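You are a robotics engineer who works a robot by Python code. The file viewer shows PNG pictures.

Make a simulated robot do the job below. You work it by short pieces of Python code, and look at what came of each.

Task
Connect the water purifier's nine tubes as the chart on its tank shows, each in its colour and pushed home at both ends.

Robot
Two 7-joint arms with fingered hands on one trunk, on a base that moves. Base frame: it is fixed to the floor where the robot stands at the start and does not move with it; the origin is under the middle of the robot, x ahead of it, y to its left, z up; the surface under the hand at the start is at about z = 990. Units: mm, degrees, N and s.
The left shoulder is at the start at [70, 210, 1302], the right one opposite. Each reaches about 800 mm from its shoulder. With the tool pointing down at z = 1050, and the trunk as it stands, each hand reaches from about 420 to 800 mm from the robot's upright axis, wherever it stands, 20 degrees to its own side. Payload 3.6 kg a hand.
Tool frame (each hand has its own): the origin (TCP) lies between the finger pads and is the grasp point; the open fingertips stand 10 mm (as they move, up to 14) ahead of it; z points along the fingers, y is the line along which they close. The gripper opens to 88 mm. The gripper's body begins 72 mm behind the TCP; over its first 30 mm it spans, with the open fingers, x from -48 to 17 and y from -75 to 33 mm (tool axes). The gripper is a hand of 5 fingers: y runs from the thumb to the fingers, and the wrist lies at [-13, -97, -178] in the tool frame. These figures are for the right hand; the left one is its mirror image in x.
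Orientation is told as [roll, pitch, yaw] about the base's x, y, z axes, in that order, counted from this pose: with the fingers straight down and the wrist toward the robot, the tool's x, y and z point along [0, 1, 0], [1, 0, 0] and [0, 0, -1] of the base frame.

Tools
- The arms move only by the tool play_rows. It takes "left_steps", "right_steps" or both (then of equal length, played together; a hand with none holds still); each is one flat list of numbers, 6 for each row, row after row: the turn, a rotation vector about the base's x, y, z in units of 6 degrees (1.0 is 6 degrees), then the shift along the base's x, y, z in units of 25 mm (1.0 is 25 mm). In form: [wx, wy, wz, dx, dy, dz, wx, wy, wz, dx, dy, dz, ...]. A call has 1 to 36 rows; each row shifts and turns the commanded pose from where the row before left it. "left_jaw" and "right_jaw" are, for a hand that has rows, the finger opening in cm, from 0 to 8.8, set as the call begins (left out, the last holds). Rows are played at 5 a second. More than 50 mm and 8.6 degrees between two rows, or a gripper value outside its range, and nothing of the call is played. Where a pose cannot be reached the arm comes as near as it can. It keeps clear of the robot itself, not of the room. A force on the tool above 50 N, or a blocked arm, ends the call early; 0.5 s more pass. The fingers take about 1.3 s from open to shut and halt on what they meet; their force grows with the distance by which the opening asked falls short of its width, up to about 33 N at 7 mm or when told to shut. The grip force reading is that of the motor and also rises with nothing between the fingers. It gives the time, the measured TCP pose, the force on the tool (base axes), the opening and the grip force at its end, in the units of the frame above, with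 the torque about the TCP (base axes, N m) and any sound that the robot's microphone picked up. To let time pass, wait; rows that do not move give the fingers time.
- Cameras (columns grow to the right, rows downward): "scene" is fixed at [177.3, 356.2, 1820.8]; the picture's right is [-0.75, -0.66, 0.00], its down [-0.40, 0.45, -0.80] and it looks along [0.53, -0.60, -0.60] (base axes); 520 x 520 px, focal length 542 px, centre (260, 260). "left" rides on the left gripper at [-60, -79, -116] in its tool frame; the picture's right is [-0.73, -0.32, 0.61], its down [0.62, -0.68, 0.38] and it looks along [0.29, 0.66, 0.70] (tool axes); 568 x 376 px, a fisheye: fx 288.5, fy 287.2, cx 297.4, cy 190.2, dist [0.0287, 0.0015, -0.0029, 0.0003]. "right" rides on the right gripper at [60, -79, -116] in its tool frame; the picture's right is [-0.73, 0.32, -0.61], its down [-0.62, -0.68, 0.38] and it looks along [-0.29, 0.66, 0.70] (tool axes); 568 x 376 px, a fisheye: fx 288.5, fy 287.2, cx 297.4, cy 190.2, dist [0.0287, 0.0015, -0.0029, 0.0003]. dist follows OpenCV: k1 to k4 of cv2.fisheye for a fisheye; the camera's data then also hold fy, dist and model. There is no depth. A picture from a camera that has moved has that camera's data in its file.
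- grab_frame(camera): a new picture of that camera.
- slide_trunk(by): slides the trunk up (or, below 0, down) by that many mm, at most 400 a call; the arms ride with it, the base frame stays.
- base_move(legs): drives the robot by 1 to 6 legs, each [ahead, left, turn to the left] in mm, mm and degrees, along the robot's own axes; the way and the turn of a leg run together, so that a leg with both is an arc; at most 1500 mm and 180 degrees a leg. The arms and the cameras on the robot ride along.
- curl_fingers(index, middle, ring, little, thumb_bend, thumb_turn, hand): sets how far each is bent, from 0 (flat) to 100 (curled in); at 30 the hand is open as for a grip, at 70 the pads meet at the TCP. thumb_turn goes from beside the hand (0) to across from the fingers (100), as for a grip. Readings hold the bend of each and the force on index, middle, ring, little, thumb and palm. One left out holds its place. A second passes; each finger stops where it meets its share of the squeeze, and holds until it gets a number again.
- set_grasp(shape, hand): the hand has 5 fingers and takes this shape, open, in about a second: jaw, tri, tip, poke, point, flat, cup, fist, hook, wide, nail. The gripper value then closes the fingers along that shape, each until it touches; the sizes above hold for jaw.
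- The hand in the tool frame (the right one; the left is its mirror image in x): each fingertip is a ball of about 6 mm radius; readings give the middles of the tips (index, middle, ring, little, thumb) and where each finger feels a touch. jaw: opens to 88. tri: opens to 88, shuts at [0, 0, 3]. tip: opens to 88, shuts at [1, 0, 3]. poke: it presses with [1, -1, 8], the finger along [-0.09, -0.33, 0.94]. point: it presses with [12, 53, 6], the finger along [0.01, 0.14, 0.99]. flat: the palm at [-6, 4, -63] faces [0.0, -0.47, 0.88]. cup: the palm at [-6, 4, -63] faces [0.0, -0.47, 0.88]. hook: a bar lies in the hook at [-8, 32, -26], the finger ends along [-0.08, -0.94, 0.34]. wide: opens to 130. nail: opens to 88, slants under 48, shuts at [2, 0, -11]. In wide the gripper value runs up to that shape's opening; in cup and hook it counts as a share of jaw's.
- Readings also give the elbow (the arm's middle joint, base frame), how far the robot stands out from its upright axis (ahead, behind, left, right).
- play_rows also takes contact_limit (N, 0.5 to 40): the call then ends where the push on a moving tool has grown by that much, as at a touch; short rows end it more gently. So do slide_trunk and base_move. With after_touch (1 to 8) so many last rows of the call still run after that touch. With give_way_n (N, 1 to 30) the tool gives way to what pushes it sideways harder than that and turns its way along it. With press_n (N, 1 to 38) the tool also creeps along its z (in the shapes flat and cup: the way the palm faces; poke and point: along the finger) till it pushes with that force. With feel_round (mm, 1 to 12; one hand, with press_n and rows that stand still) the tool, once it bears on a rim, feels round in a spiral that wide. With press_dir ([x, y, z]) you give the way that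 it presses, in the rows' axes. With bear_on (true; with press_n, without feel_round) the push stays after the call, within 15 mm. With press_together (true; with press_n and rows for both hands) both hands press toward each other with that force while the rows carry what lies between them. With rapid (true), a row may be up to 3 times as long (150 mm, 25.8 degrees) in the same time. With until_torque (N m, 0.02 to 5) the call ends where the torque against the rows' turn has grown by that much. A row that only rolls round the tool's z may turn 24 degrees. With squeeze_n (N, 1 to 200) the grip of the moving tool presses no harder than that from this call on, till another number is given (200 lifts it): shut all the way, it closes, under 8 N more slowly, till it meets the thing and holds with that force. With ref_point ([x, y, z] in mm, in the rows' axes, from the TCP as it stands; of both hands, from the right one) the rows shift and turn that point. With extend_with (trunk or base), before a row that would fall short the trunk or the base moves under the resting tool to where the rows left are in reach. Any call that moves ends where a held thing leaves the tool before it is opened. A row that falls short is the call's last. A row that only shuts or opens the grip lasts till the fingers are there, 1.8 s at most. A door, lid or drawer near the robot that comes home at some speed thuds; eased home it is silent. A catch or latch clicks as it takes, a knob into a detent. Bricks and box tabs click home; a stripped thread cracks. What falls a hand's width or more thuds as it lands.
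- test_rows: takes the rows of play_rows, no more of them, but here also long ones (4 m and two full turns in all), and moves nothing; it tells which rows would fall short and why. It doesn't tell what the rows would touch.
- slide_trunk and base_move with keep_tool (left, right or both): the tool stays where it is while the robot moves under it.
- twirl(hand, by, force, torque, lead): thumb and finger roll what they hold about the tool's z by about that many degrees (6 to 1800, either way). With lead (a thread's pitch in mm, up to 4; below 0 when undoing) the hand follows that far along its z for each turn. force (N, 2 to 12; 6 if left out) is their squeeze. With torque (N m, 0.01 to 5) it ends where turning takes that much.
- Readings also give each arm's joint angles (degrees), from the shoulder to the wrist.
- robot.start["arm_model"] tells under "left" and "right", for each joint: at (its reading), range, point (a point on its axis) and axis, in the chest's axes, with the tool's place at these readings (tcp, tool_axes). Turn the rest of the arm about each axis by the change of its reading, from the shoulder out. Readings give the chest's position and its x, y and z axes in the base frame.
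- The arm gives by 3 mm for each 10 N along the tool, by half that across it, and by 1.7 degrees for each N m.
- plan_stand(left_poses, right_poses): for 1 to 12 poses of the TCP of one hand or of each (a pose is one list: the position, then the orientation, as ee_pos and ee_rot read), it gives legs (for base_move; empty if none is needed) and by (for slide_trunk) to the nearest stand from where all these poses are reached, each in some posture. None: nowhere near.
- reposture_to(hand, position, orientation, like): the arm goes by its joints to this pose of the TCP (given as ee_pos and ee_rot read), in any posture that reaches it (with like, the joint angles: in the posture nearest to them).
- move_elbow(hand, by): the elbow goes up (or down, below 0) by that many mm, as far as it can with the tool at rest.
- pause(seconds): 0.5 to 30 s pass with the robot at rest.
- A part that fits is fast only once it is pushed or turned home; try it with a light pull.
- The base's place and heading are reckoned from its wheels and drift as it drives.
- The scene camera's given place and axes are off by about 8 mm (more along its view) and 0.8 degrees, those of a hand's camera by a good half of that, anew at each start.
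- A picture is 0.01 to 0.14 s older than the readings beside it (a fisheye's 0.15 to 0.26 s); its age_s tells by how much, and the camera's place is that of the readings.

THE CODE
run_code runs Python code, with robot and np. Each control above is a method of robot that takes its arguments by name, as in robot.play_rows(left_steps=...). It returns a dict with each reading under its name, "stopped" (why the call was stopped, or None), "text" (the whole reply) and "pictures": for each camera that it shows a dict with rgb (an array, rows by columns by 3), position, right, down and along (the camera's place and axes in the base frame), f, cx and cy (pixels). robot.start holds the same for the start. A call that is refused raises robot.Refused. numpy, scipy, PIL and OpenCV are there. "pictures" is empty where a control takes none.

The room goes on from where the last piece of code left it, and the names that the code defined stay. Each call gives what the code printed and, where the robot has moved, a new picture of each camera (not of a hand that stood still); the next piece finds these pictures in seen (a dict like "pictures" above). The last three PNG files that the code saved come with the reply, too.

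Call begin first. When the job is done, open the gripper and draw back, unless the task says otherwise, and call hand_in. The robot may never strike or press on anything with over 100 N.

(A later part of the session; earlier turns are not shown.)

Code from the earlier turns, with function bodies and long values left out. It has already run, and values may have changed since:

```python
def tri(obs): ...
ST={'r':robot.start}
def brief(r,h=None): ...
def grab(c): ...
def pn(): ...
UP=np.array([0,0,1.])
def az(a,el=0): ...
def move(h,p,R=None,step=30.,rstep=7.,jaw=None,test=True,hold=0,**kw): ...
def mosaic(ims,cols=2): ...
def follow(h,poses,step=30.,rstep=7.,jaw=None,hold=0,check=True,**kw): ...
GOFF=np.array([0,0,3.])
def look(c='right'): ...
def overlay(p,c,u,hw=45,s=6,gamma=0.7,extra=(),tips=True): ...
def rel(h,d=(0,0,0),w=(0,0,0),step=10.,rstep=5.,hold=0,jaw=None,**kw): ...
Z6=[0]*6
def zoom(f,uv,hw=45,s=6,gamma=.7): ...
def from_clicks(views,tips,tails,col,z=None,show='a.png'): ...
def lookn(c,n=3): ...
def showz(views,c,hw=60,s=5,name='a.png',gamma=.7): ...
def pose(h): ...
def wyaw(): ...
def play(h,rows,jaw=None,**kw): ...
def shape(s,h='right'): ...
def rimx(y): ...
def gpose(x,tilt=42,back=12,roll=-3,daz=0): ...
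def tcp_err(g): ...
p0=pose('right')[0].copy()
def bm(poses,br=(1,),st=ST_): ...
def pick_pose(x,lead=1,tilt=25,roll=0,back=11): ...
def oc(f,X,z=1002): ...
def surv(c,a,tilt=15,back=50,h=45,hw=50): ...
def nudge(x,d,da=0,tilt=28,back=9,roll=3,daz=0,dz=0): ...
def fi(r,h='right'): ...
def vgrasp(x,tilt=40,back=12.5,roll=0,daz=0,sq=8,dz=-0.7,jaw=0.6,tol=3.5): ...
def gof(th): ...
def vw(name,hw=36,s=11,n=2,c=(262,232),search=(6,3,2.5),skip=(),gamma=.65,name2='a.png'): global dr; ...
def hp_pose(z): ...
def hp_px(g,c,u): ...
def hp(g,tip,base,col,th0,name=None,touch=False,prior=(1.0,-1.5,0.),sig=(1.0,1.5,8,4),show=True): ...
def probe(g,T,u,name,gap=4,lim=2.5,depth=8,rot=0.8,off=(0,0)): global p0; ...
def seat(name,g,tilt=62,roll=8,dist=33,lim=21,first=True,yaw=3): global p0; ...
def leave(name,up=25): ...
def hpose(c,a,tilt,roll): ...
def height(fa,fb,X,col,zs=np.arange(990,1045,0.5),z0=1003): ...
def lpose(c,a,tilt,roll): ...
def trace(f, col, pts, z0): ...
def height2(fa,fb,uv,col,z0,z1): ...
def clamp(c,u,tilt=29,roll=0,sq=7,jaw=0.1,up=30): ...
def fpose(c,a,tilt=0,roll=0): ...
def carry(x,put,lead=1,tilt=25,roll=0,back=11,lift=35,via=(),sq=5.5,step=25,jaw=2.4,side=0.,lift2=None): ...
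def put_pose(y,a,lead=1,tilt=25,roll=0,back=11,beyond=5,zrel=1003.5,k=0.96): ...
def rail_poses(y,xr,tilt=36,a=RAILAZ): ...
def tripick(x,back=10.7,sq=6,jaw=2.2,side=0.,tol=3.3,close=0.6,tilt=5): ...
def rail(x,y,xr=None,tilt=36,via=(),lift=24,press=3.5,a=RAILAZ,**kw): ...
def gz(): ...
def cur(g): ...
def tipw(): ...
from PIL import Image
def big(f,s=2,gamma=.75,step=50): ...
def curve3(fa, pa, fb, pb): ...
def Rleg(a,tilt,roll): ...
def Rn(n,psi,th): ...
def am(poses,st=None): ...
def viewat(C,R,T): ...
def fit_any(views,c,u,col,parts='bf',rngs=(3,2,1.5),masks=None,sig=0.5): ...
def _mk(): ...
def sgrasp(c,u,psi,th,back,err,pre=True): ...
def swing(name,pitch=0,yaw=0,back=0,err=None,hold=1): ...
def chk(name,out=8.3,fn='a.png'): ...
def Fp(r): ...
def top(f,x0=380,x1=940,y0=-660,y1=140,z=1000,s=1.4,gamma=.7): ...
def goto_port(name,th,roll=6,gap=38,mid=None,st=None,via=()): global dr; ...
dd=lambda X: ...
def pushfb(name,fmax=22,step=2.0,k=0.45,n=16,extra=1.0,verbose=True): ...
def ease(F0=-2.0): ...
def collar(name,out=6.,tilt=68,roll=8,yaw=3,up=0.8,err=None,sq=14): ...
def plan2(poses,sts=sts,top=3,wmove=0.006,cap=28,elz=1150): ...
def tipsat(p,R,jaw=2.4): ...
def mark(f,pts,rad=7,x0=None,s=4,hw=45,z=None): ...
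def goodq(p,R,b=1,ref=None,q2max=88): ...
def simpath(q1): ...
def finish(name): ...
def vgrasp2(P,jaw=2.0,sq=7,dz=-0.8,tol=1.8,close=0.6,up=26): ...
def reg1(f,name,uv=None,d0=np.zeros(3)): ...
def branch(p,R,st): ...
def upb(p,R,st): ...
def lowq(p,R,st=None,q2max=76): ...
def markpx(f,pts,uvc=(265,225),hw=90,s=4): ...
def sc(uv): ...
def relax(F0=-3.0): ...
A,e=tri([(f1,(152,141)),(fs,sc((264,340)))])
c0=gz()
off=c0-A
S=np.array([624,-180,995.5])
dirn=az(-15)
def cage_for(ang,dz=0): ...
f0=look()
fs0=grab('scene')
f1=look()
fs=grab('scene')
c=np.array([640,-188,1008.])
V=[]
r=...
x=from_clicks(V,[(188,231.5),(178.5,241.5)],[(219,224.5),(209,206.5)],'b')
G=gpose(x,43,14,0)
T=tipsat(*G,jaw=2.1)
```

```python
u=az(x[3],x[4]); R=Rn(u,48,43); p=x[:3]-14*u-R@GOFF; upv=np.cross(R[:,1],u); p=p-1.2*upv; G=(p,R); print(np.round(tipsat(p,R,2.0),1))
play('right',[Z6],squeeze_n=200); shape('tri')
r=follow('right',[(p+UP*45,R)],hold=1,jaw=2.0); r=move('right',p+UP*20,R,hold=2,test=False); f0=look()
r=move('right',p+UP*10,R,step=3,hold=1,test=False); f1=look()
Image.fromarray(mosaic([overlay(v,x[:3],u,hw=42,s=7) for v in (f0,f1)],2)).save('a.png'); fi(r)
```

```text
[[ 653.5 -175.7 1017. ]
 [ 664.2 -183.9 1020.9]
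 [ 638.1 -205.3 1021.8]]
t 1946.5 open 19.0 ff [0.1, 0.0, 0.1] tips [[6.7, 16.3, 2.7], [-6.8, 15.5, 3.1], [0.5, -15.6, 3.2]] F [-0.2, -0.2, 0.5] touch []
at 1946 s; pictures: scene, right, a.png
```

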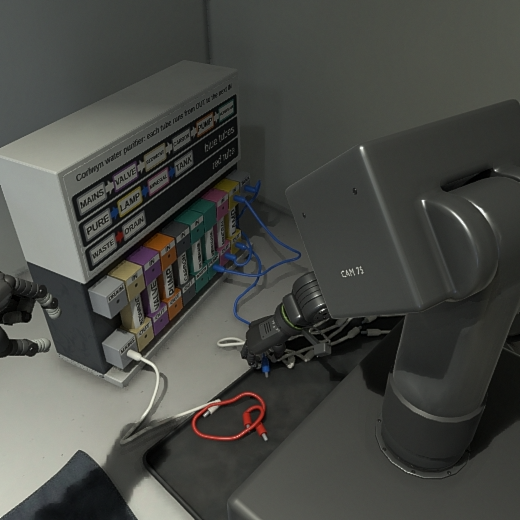

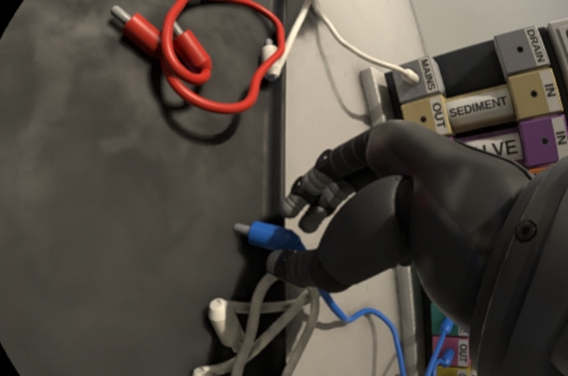

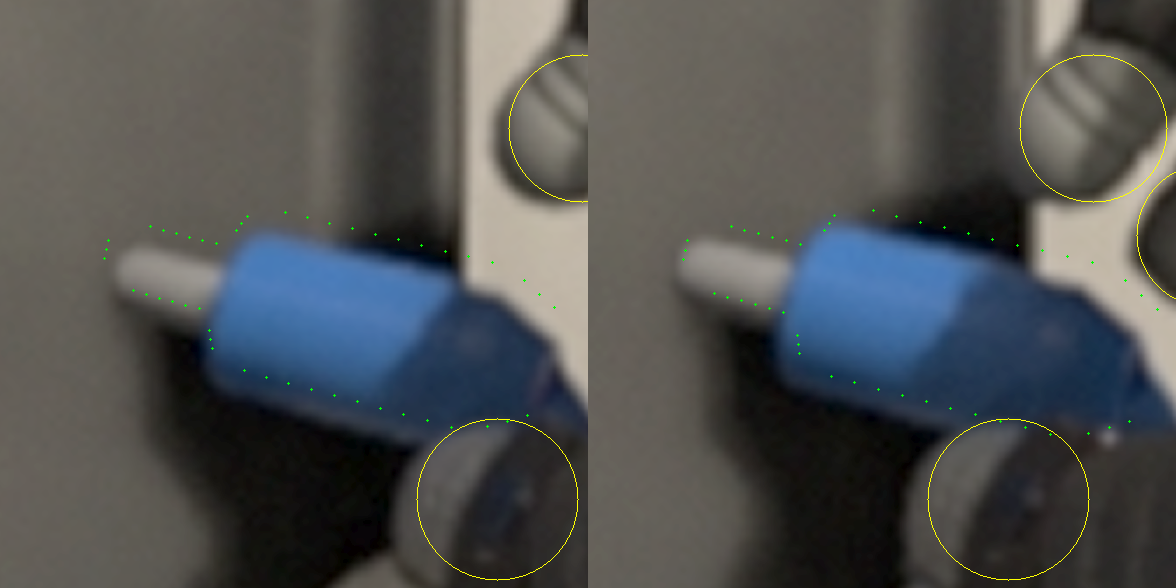

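```python
p2=p-0.8*R[:,1]-0.6*upv
r=move('right',p2,R,step=2,hold=1,test=False,contact_limit=2); fi(r); f0=look()
r=play('right',[Z6]*7,jaw=0.6,squeeze_n=7); fi(r); f1=look()
r=rel('right',UP*25+[3,-3,0],step=6,hold=1); fi(r); f2=look()
Image.fromarray(mosaic([zoom(v,(280,235),45,5,.65) for v in (f0,f1,f2)],3)).save('a.png')
```

```text
t 1948.1 open 19.0 ff [0.0, 0.0, 0.0] tips [[6.7, 16.3, 2.7], [-6.8, 15.5, 3.1], [0.5, -15.6, 3.2]] F [-0.4, -0.2, 0.3] touch [] 
t 1950.3 open 10.2 ff [3.3, 3.1, 5.9] tips [[7.1, 10.4, 4.2], [-7.2, 12.6, 3.4], [0.1, -8.9, 1.5]] F [-0.02, 0.22, 0.32] touch [[5.1, 7.8, 5.2], [-6.1, 8.4, 1.8], [0.6, -4.7, 1.4]] 
t 1951.8 open 10.9 ff [2.8, 3.0, 5.6] tips [[6.2, 10.9, 2.6], [-6.8, 11.1, 3.4], [0.2, -10.0, 1.5]] F [-0.8, 0.2, -0.5] touch [[4.8, 7.3, 4.3], [-5.4, 7.6, 1.8], [0.5, -5.8, 2.1]]
at 1952 s; pictures: scene, right, a.png
```

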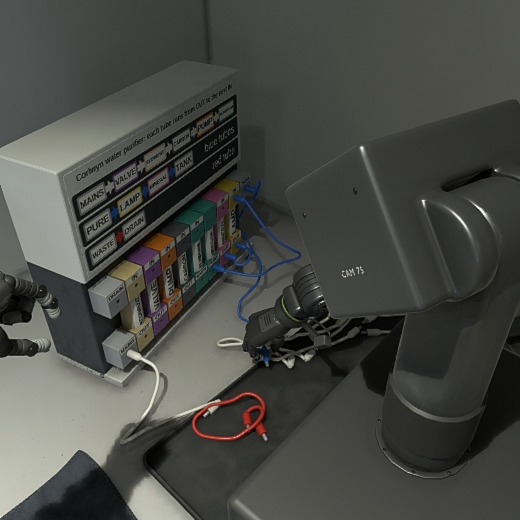

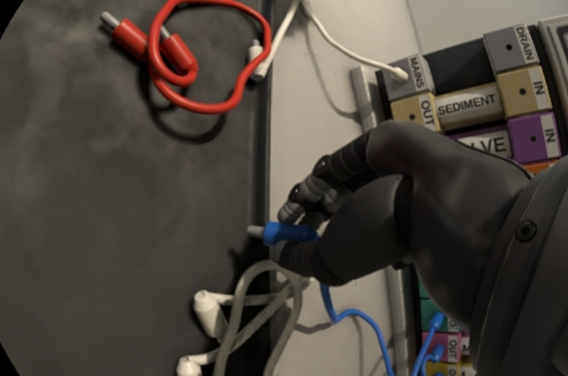

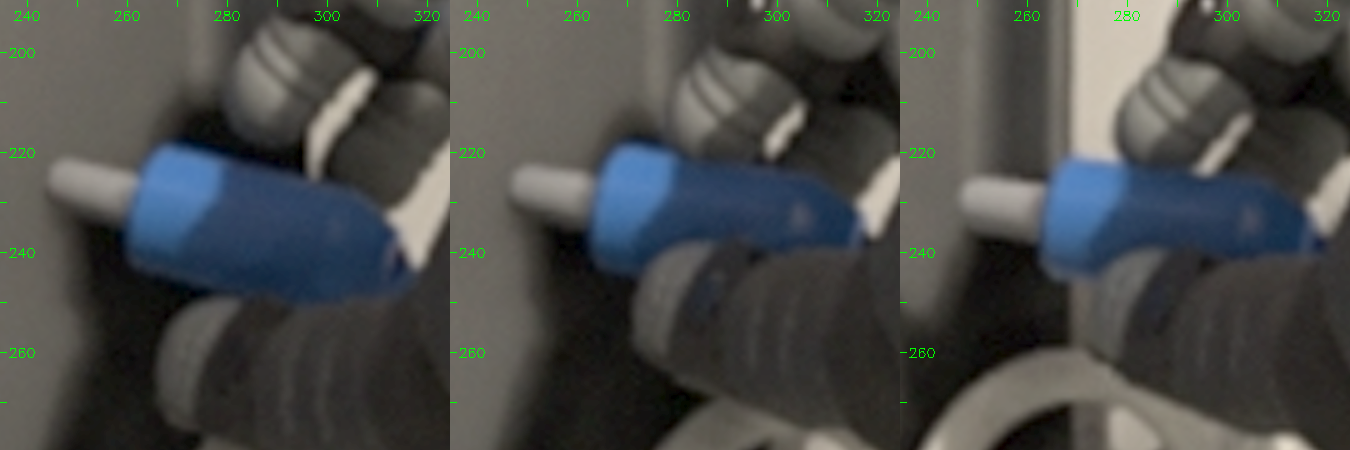

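```python
p,R=pose('right')
MID=[(p+UP*20+[8,-8,0],R),hpose([700,-230,1105],110,15,0),hpose([745,-280,1150],70,35,3),hpose([800,-345,1190],30,43,6)]
g=goto_port('U7',43,mid=MID)
```

```text
t 1957.4 open 9.4 ff [2.2, 2.8, 4.9] tips [[8.0, 10.0, 2.5], [-8.0, 11.0, 2.7], [0.2, -10.0, 1.5]] F [0.2, 0.3, -0.5] touch [[5.1, 7.0, 4.9], [-5.7, 6.8, 1.5], [-0.3, -5.2, 2.1]] 
t 1959.1 open 9.4 ff [2.6, 2.8, 5.3] tips [[7.0, 10.4, 3.1], [-8.0, 11.0, 2.7], [0.2, -10.0, 1.5]] F [0.11, -0.35, -0.08] touch [[5.2, 5.7, 3.6], [-6.0, 6.4, 1.5], [-0.6, -5.4, 1.8]] 
right pos [840.6, -394.1, 1190.5] rot [43.3, 6.2, -78.6] F [0.1, 0.0, 0.4] open 9.4 grip 7.3 q [83.8, 62.4, -93.9, 81.2, 41.5, -53.5, 132.9] elbow [410.5, -392.0, 1373.3]
stopped None base [187.2, 84.7, -1.9] out [687.0, 267.0, 560.0, 531.0] chest [190.4, 83.3, 1391.6]
register: too few 1
hole px [214.1 215.5]
at 1959 s; pictures: scene, right, a.png
```

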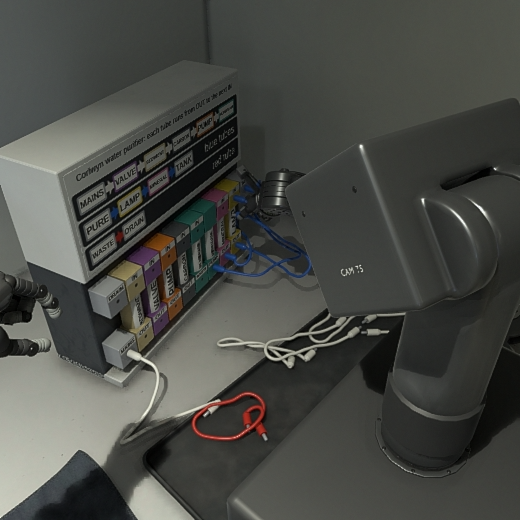

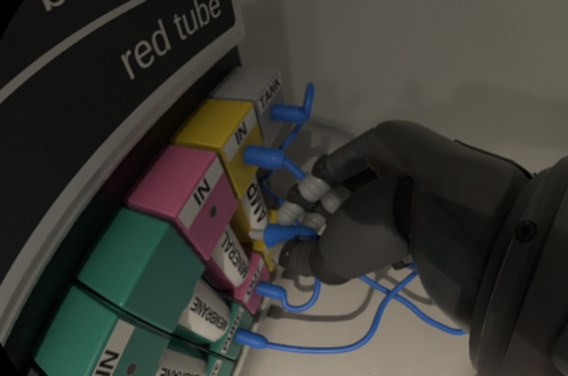

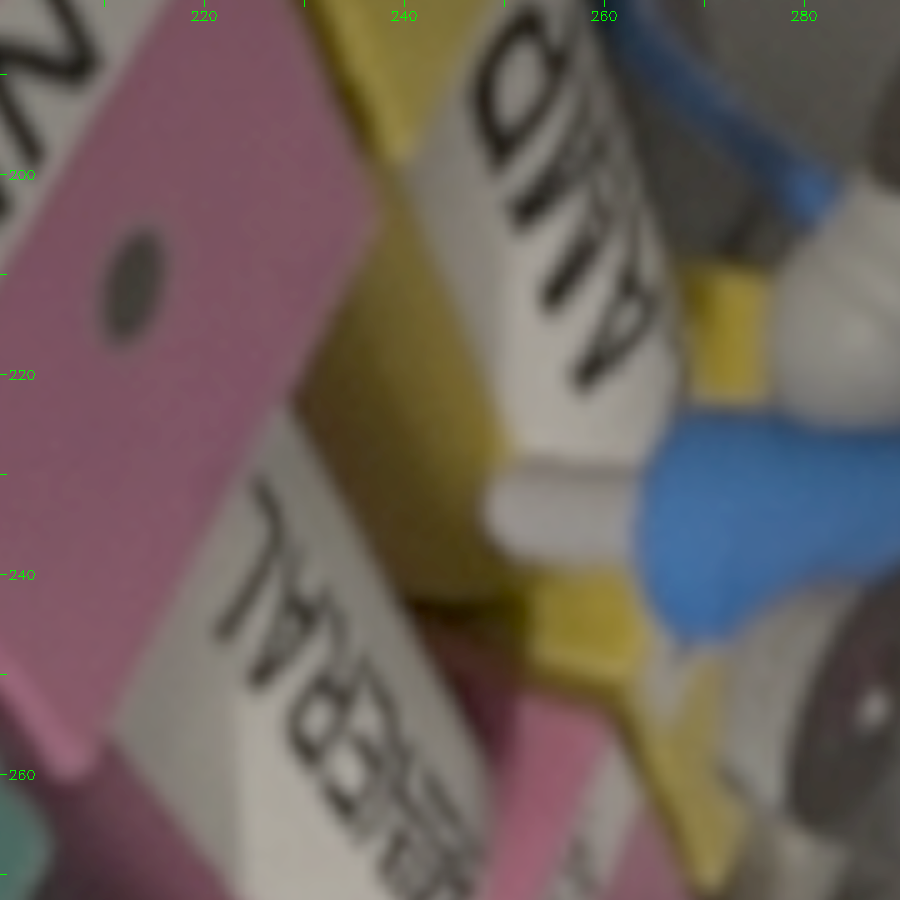

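```python
g,dr=reg1(g,'U7',uv=np.array([212.9,211.4]))
T,u=hp(g,np.array([248.0,233.4]),np.array([263.3,234.3]),'b',50,'U7',sig=(1.2,1.5,8,8))
g=probe(g,T,u,'U7',rot=.8); print('adv',round((pose('right')[0]-p0)@pn(),1)); brief(ST['r'],'right')
```

```text
reg1 [-1.43  1.31 -1.59]
front,ey,ev,th,yaw [15.1  1.7 -2.6 53.2 -3.9] cost 0.8 nE 9 apex [248.  233.2] base [263.3 234.5]
tip rel port (n,r,up): [-23.22  -3.18  -9.12] axis az/el err [ 5.6 -9.4]
adv 5.7 F(n,r,z) [-1.8  0.5  0.8] ff [1.9, 3.9, 0.0, 0.1, 4.9, 0.0] stop 
t 1963.5 open 10.1 ff [1.9, 3.9, 4.9] tips [[6.8, 7.0, 2.3], [-8.3, 10.1, 1.9], [-1.4, -8.9, 1.4]] F [-1.7, -0.8, 0.8] touch [[5.9, 5.0, 2.8], [-6.4, 6.9, 0.3], [-0.9, -6.3, 2.0]] stopped in row 12 (right 
register: too few 0
hole px [255.7 232.2]
adv 5.7
right pos [866.8, -389.8, 1194.4] rot [50.6, 6.3, -82.4] F [-1.7, -0.8, 0.8] open 10.1 grip 6.9 q [81.0, 58.1, -91.7, 76.7, 33.8, -52.1, 143.8] elbow [425.1, -381.4, 1361.3]
stopped stopped in row 12 (right hand): the force on the tool changed by as much as was asked; the commanded pose now lies on the row's line, as far along as the tool got base [187.2, 84.7, -1.9] out [713.0, 267.0, 560.0, 518.0] chest [190.2, 83.3, 1391.6]
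at 1964 s; pictures: scene, right, b.png, a.png
```

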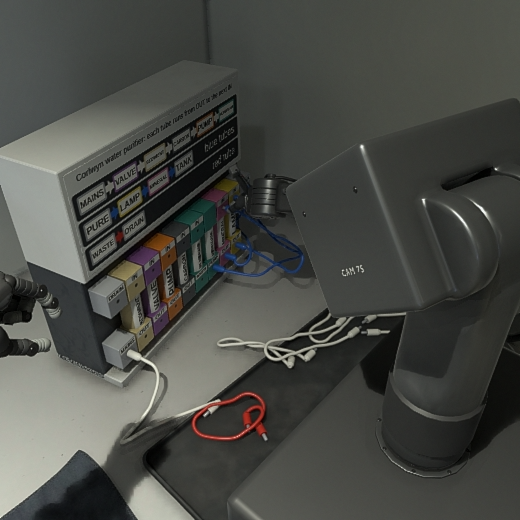

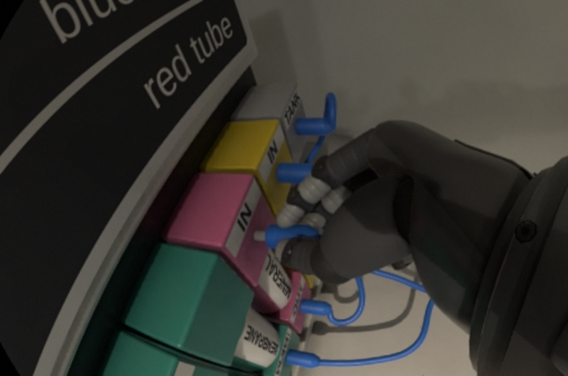

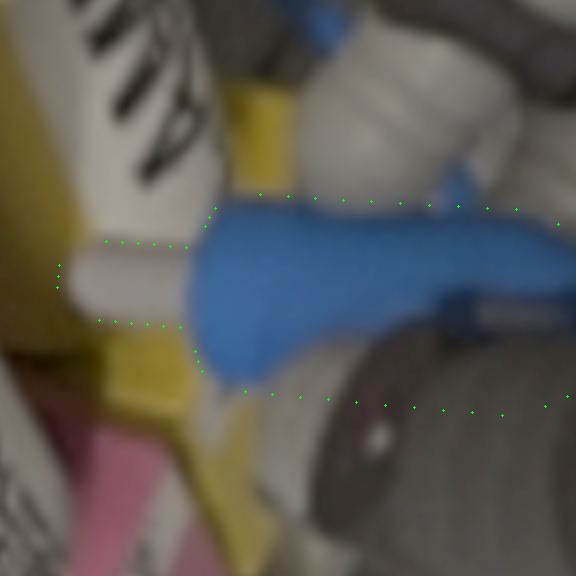

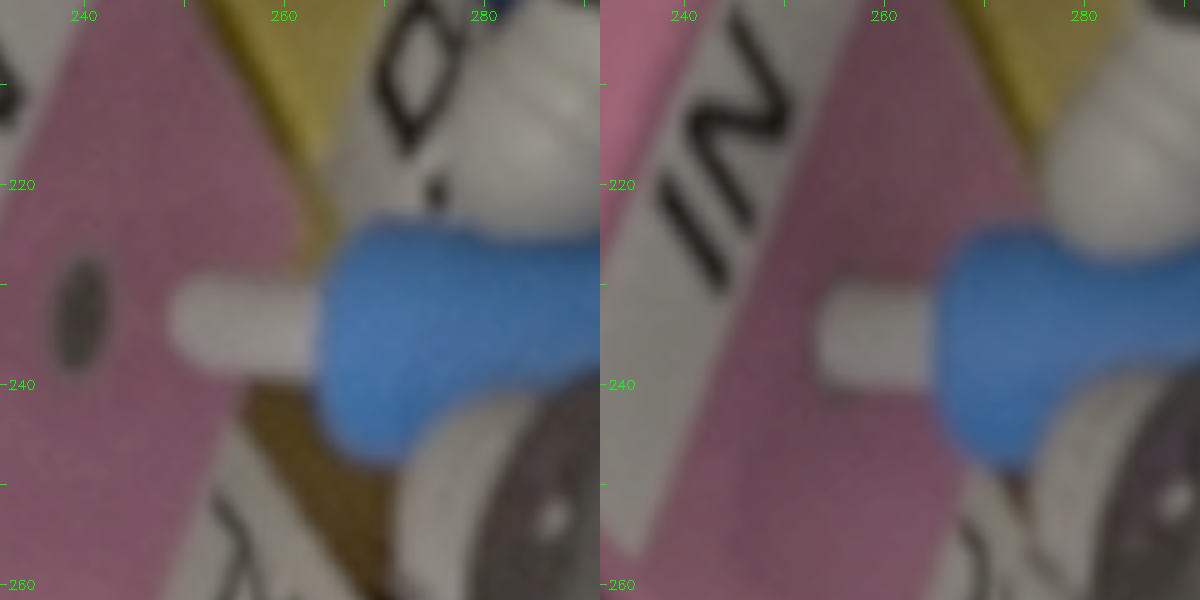

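```python
r=rel('right',pn()*1.6,step=1,hold=2); print(Fp(r)); fi(r)
r=play('right',[Z6]*4,jaw=2.4,squeeze_n=200); fi(r); g=chk('U7',out=7.5)
```

```text
[-3.3 -0.2  0.6]
t 1964.4 open 10.2 ff [1.9, 3.9, 5.2] tips [[6.8, 7.0, 2.3], [-8.3, 10.1, 1.9], [-1.4, -8.9, 1.4]] F [-3.24, -0.44, 0.55] touch [[5.3, 5.1, 3.9], [-4.8, 6.8, 1.9], [-0.8, -5.6, 1.7]] 
HEARD thud
t 1966.5 open 24.9 ff [0.0, 0.0, 0.0] tips [[6.9, 16.8, 3.0], [-8.0, 18.0, 3.1], [0.4, -19.2, 1.8]] F [-0.55, -0.12, 0.09] touch []
at 1967 s; pictures: scene, right, a.png
```

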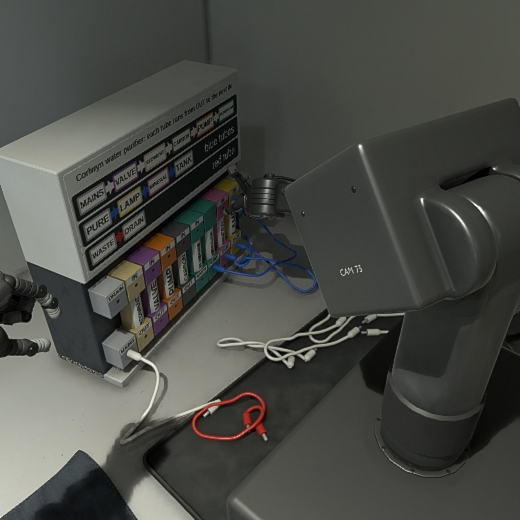

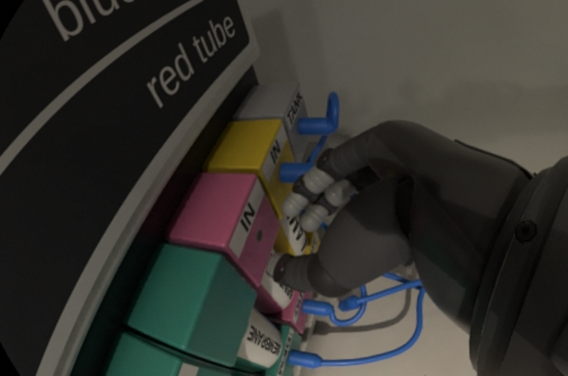

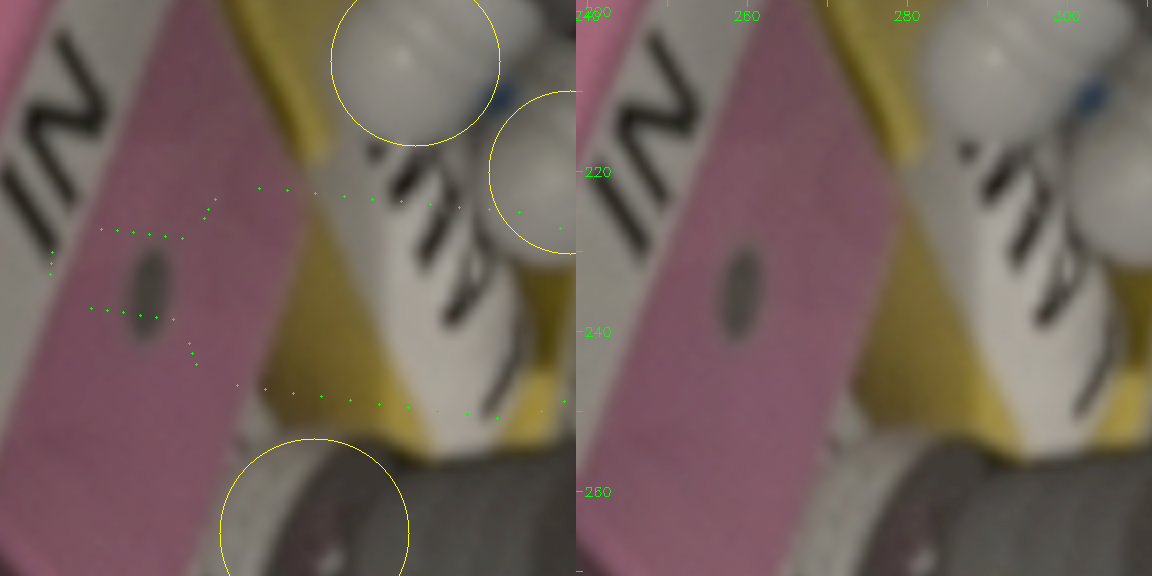

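```python
r=rel('right',-pn()*50+UP*10+[0,10,0],step=12)
r=follow('right',[hpose([770,-345,1150],18,25,0),hpose([745,-330,1120],15,15,-8)],hold=1); play('right',[Z6],squeeze_n=200); shape('tip'); r=play('right',[Z6]*3,jaw=2.2); fc=lookn('right',2)
r=follow('right',[hpose([765,-400,1108],10,5,0)],step=15,hold=2); fa=lookn('right',2); brief(r,'right')
Image.fromarray(zoom(fa,(195,220),135,4,.65)[160:1000]).save('a.png'); Image.fromarray(zoom(fc,(225,180),110,5,.65)[100:950]).save('b.png')
```

```text
right pos [738.5, -421.9, 1110.2] rot [5.0, -0.4, -81.9] F [-0.1, 0.6, 0.4] open 20.5 grip 0.0 q [92.1, 58.4, -113.8, 78.9, 56.3, -74.7, 113.6] elbow [427.1, -380.8, 1391.2]
stopped None base [187.2, 84.7, -1.9] out [615.0, 267.0, 560.0, 527.0] chest [191.2, 83.3, 1396.7]
at 1976 s; pictures: scene, right, a.png, b.png
```

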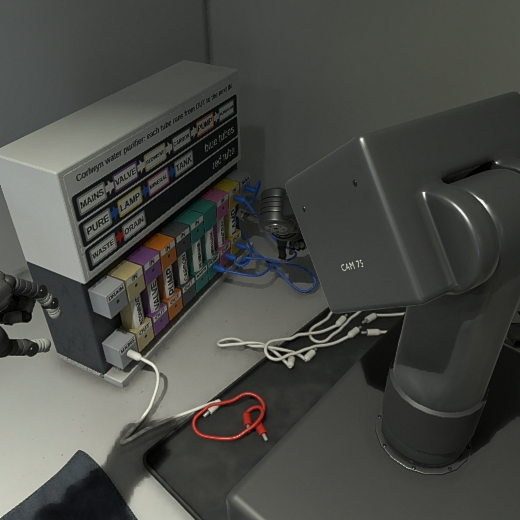

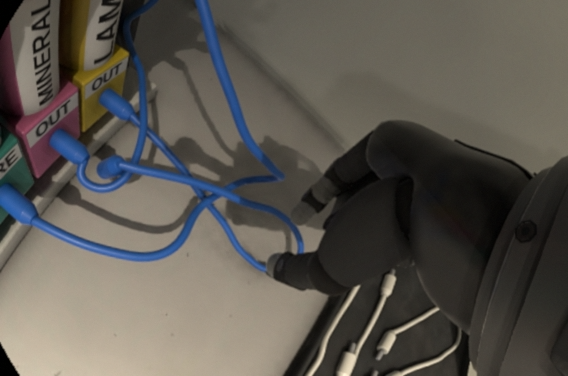

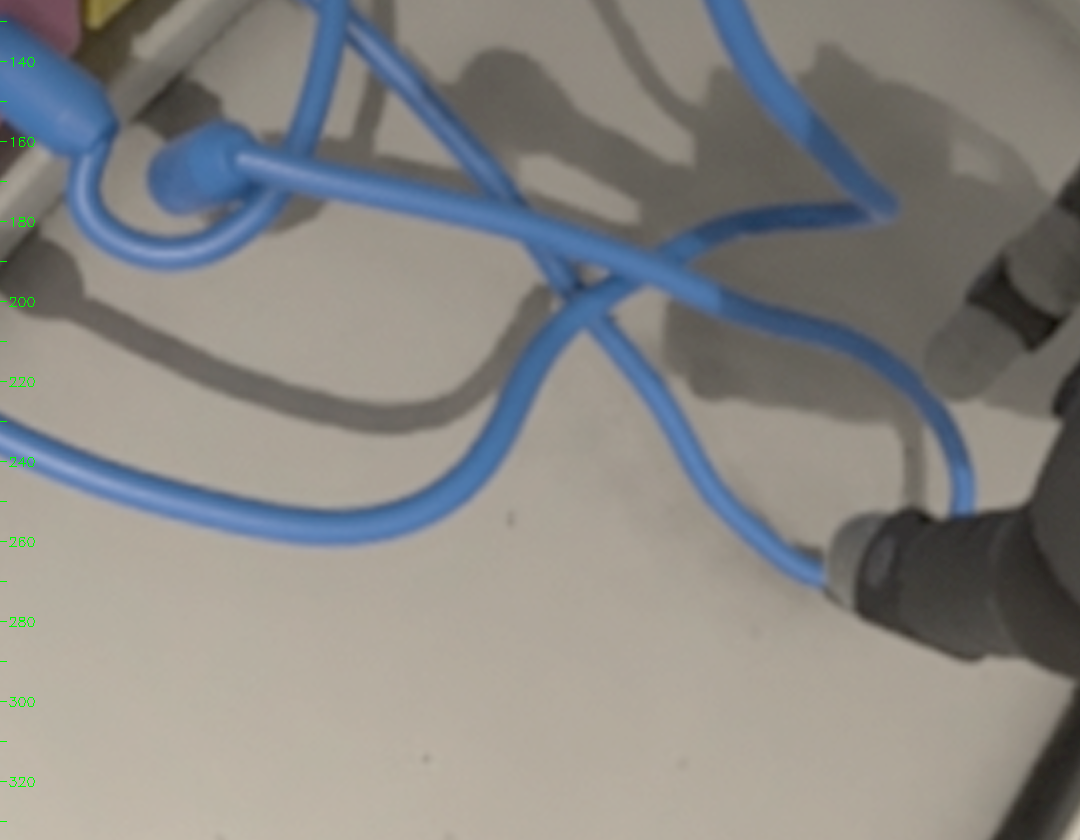

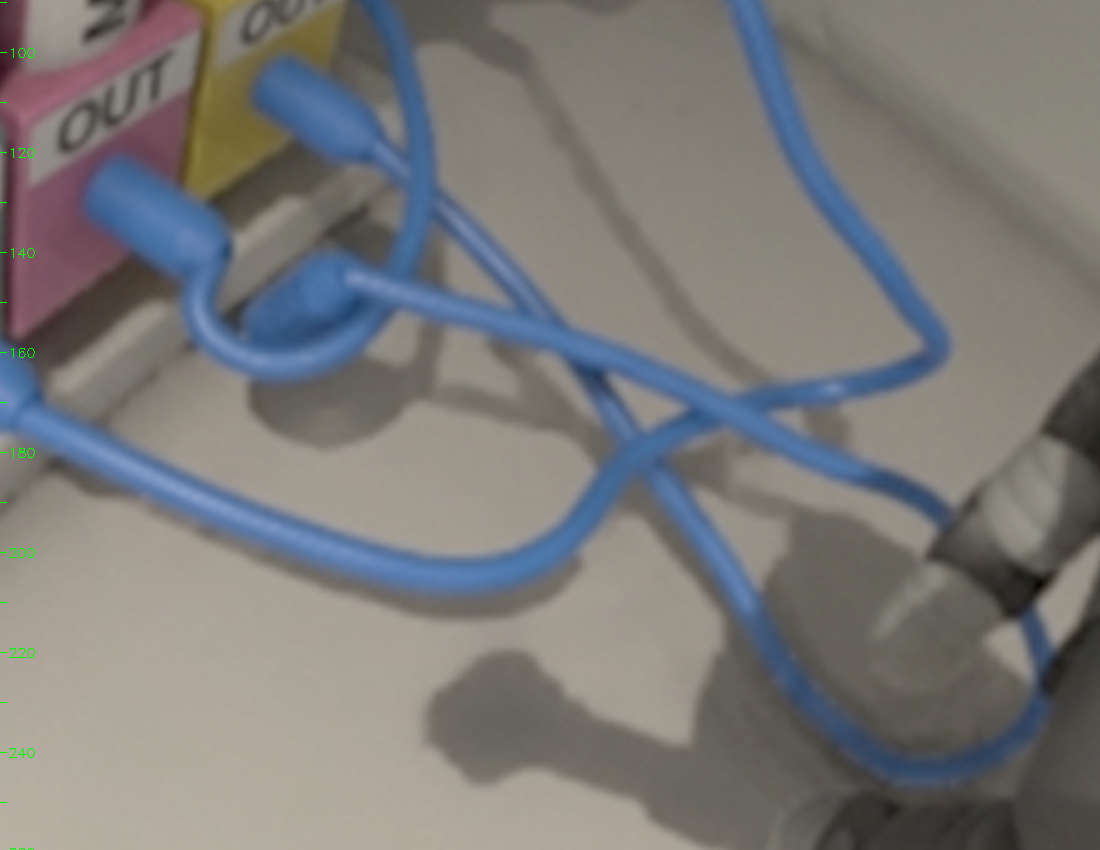

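```python
leg=curve3(fa,[(120,164.3),(160,174.3),(195,183),(225,193),(250,203.3),(272.5,210.5)],fc,[(180,144),(184,145.2),(211,153),(239,162.4),(261,172),(281,182.6),(295,187.6),(304,193.6)])
print('B3'); b3=curve3(fa,[(145,257),(180,238),(200,205),(225,189),(250,180),(282,177)],fc,[(175,198),(203,205),(227,198),(245,178),(265,170),(285,166),(303,159)])
```

```text
(120, 164.3) [185. 146.] [ 870. -381. 1061.] [-0.1 -0. ]
(160, 174.3) [214. 154.] [ 849. -397. 1060.] [-0.1 -0. ]
(195, 183) [239. 162.] [ 829. -414. 1056.] [-0.1 -0. ]
(225, 193) [262. 172.] [ 810. -429. 1051.] [-0.1 -0. ]
(250, 203.3) [281. 183.] [ 791. -442. 1045.] [-0. -0.]
(272.5, 210.5) [299. 190.] [ 773. -455. 1041.] [-0.  0.]
B3
(145, 257) [203. 205.] [ 817. -353. 1053.] [-0.1 -0. ]
(180, 238) [229. 195.] [ 809. -378. 1054.] [-0. -0.]
(200, 205) [243. 180.] [ 817. -410. 1045.] [-0. -0.]
(225, 189) [261. 171.] [ 812. -435. 1046.] [-0. -0.]
(250, 180) [280. 167.] [ 804. -457. 1048.] [-0. -0.]
(282, 177) [303. 159.] [ 788. -459. 1073.] [-0.7  0. ]
at 1976 s; pictures: none, as the robot has not moved
```

```python
C=np.array([837,-407,1051.]); p,R=hpose(C,39,12,0)
r=follow('right',[hpose([800,-400,1115],39,12,0),(p+UP*35+[-8,3,0],R)],step=12,hold=1,jaw=1.9); f0=look()
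r=move('right',p+UP*14,R,step=6,hold=1,test=False)
r=move('right',p,R,step=3,hold=2,test=False,contact_limit=2); fi(r); f1=look(); print(gz()); brief(r,'right')
Image.fromarray(mosaic([markpx(v,leg,(270,235),75,4) for v in (f0,f1)],2)).save('a.png')
```

```text
t 1981.9 open 18.7 ff [0.1, 0.0, 0.0] tips [[-0.1, 16.1, 2.9], [-7.1, -3.1, -40.0], [0.5, -16.0, 2.4]] F [0.04, 0.19, 0.46] touch [] 
[ 837.1 -406.5 1051. ]
right pos [811.2, -429.9, 1054.1] rot [11.9, -0.2, -52.8] F [-0.1, 0.2, 0.5] open 18.7 grip 0.2 q [82.3, 53.1, -111.9, 59.1, 61.4, -38.8, 85.0] elbow [444.8, -365.1, 1349.6]
stopped None base [187.2, 84.7, -1.9] out [667.0, 267.0, 559.0, 550.0] chest [191.7, 83.8, 1389.0]
at 1982 s; pictures: scene, right, a.png
```

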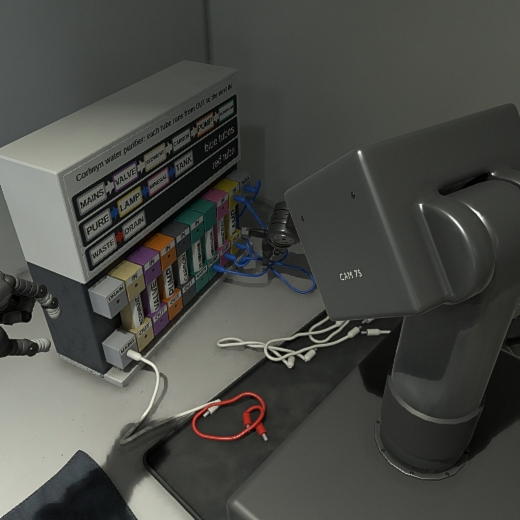

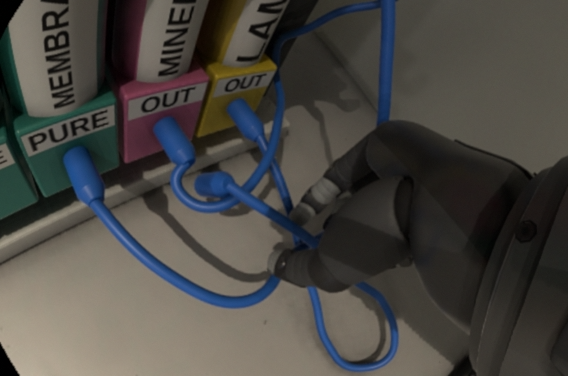

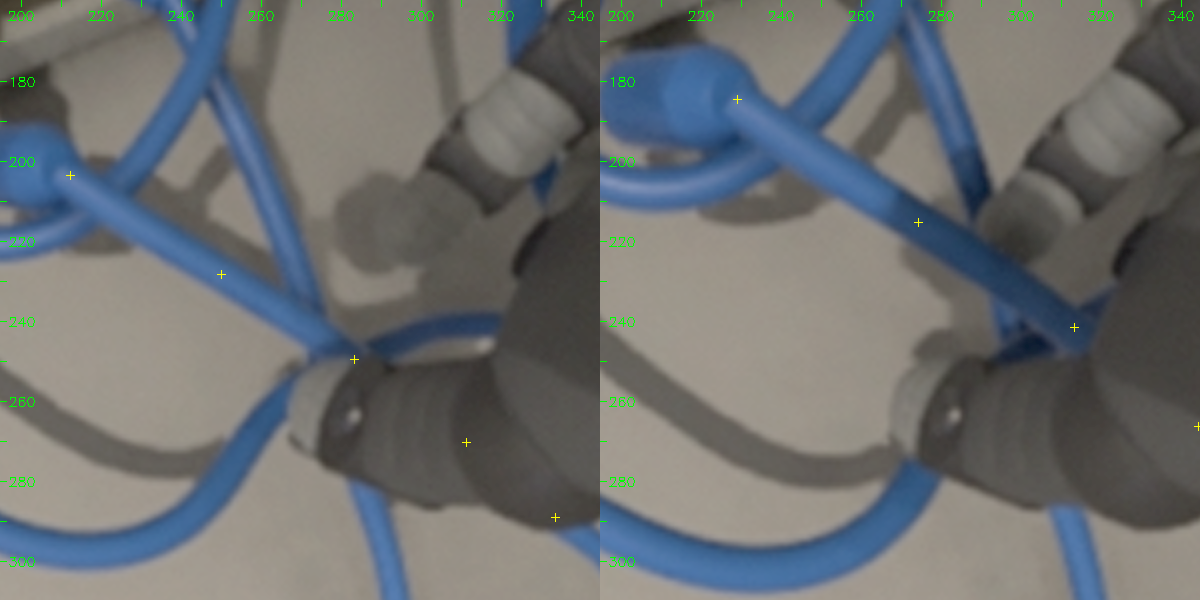

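```python
r=rel('right',(0,0,-1.2),hold=1); r=play('right',[Z6]*6,jaw=0.1,squeeze_n=5); fi(r); f0=look()
r=follow('right',[hpose([835,-402,1085],39,14,0),hpose([820,-390,1120],42,16,0)],step=6,rstep=4,hold=2); f1=look()
r=follow('right',[hpose([780,-350,1135],65,18,0)],step=8,hold=3); fi(r); brief(r,'right'); f2=look(); fs=grab('scene')
Image.fromarray(mosaic([big(v,1.2) for v in (f1,f2)],2)).save('a.png'); Image.fromarray(zoom(fs,(260,260),70,6,.6)).save('b.png')
```

```text
t 1985.3 open 0.0 ff [0.0, 0.0, 0.0] tips [[0.8, 6.0, 3.6], [-6.9, -2.0, -47.6], [-0.1, -5.9, 3.5]] F [0.07, 0.18, 0.41] touch [] 
t 1991.1 open 0.0 ff [0.0, 0.0, 0.1] tips [[0.8, 6.0, 3.6], [-6.9, -2.0, -47.6], [-0.1, -5.9, 3.5]] F [0.08, 0.21, -0.09] touch [] 
right pos [754.1, -374.1, 1136.9] rot [18.0, 0.1, -27.1] F [-0.2, -0.4, -0.9] open 0.0 grip 5.0 q [92.7, 73.3, -109.0, 87.5, 72.9, -35.7, 56.5] elbow [355.9, -418.8, 1388.2]
stopped None base [187.2, 84.7, -1.9] out [610.0, 267.0, 559.0, 558.0] chest [193.0, 83.3, 1390.1]
at 1991 s; pictures: scene, right, a.png, b.png
```

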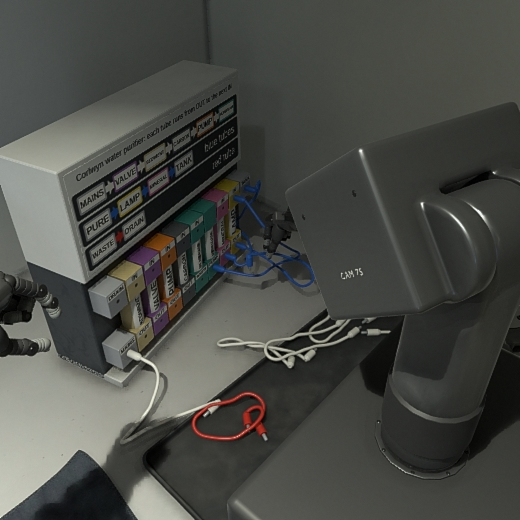

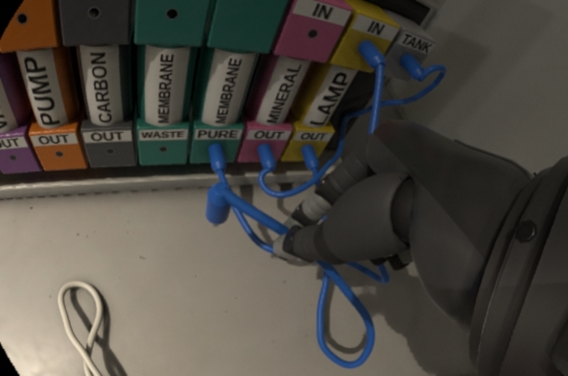

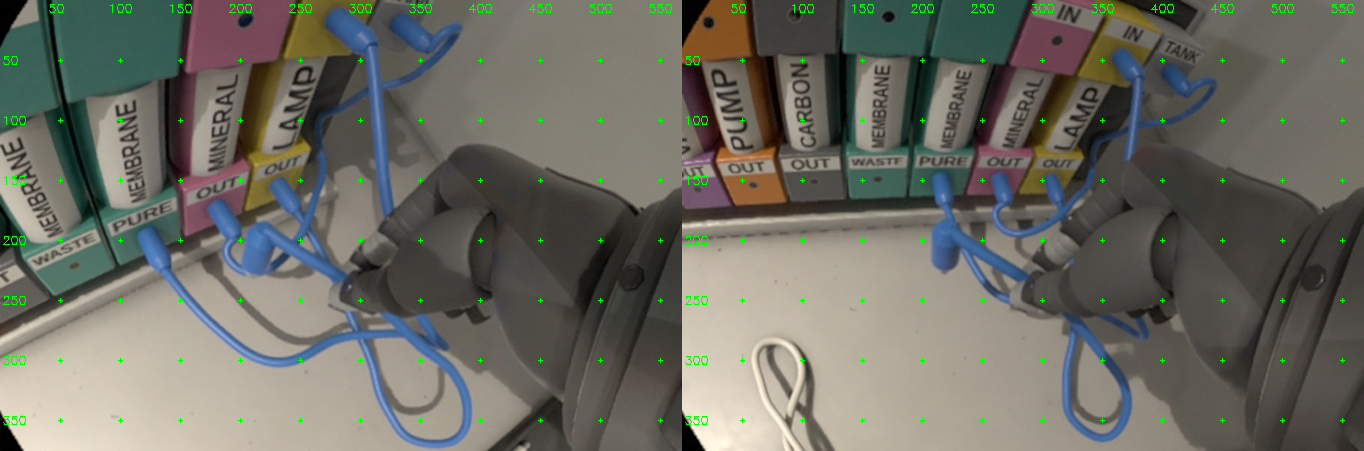

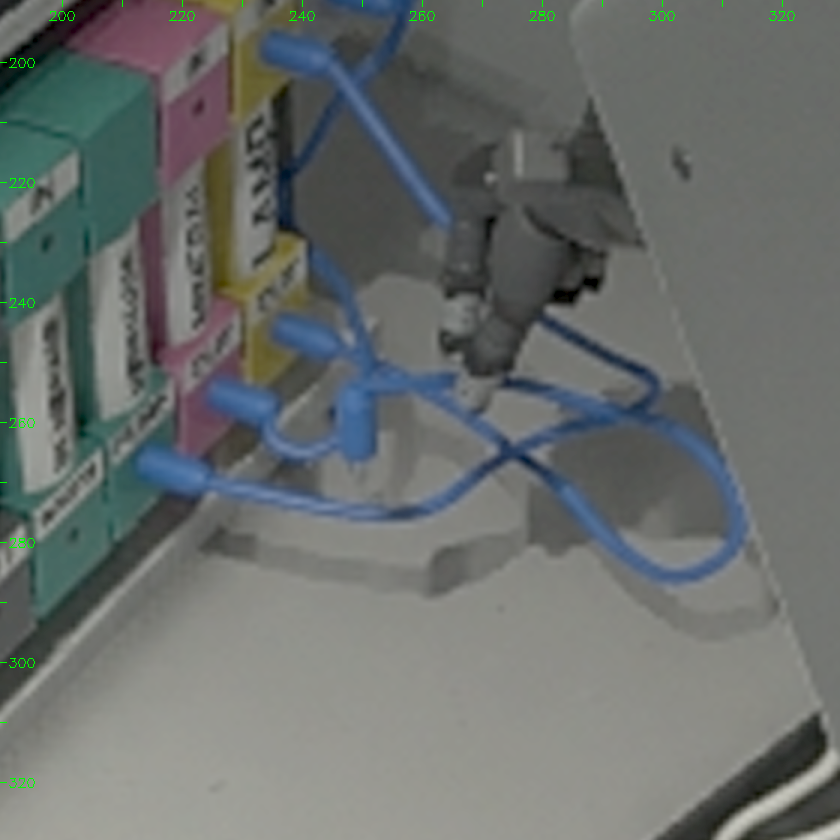

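```python
P=[hpose([745,-305,1130],95,18,0),hpose([715,-260,1110],120,18,0),hpose([680,-215,1075],135,14,0)]
r=follow('right',P,step=9,rstep=5,hold=3); fi(r); brief(r,'right'); f1=look(); fs=grab('scene')
Image.fromarray(big(f1)).save('a.png'); Image.fromarray(zoom(fs,(260,340),60,8,.6)).save('b.png')
```

```text
t 1998.6 open 0.0 ff [0.0, 0.0, 0.0] tips [[0.8, 6.0, 3.6], [-6.9, -2.0, -47.6], [-0.1, -5.9, 3.5]] F [-0.09, -0.16, -0.26] touch [] 
right pos [661.4, -233.6, 1077.8] rot [14.1, -0.1, 43.2] F [0.1, 0.2, 0.2] open 0.0 grip 4.4 q [76.9, 71.0, -99.4, 93.2, 120.8, -42.3, -38.7] elbow [365.3, -414.5, 1356.4]
stopped None base [187.2, 84.7, -1.9] out [546.0, 267.0, 559.0, 554.0] chest [191.7, 83.1, 1391.3]
at 1999 s; pictures: scene, right, a.png, b.png
```

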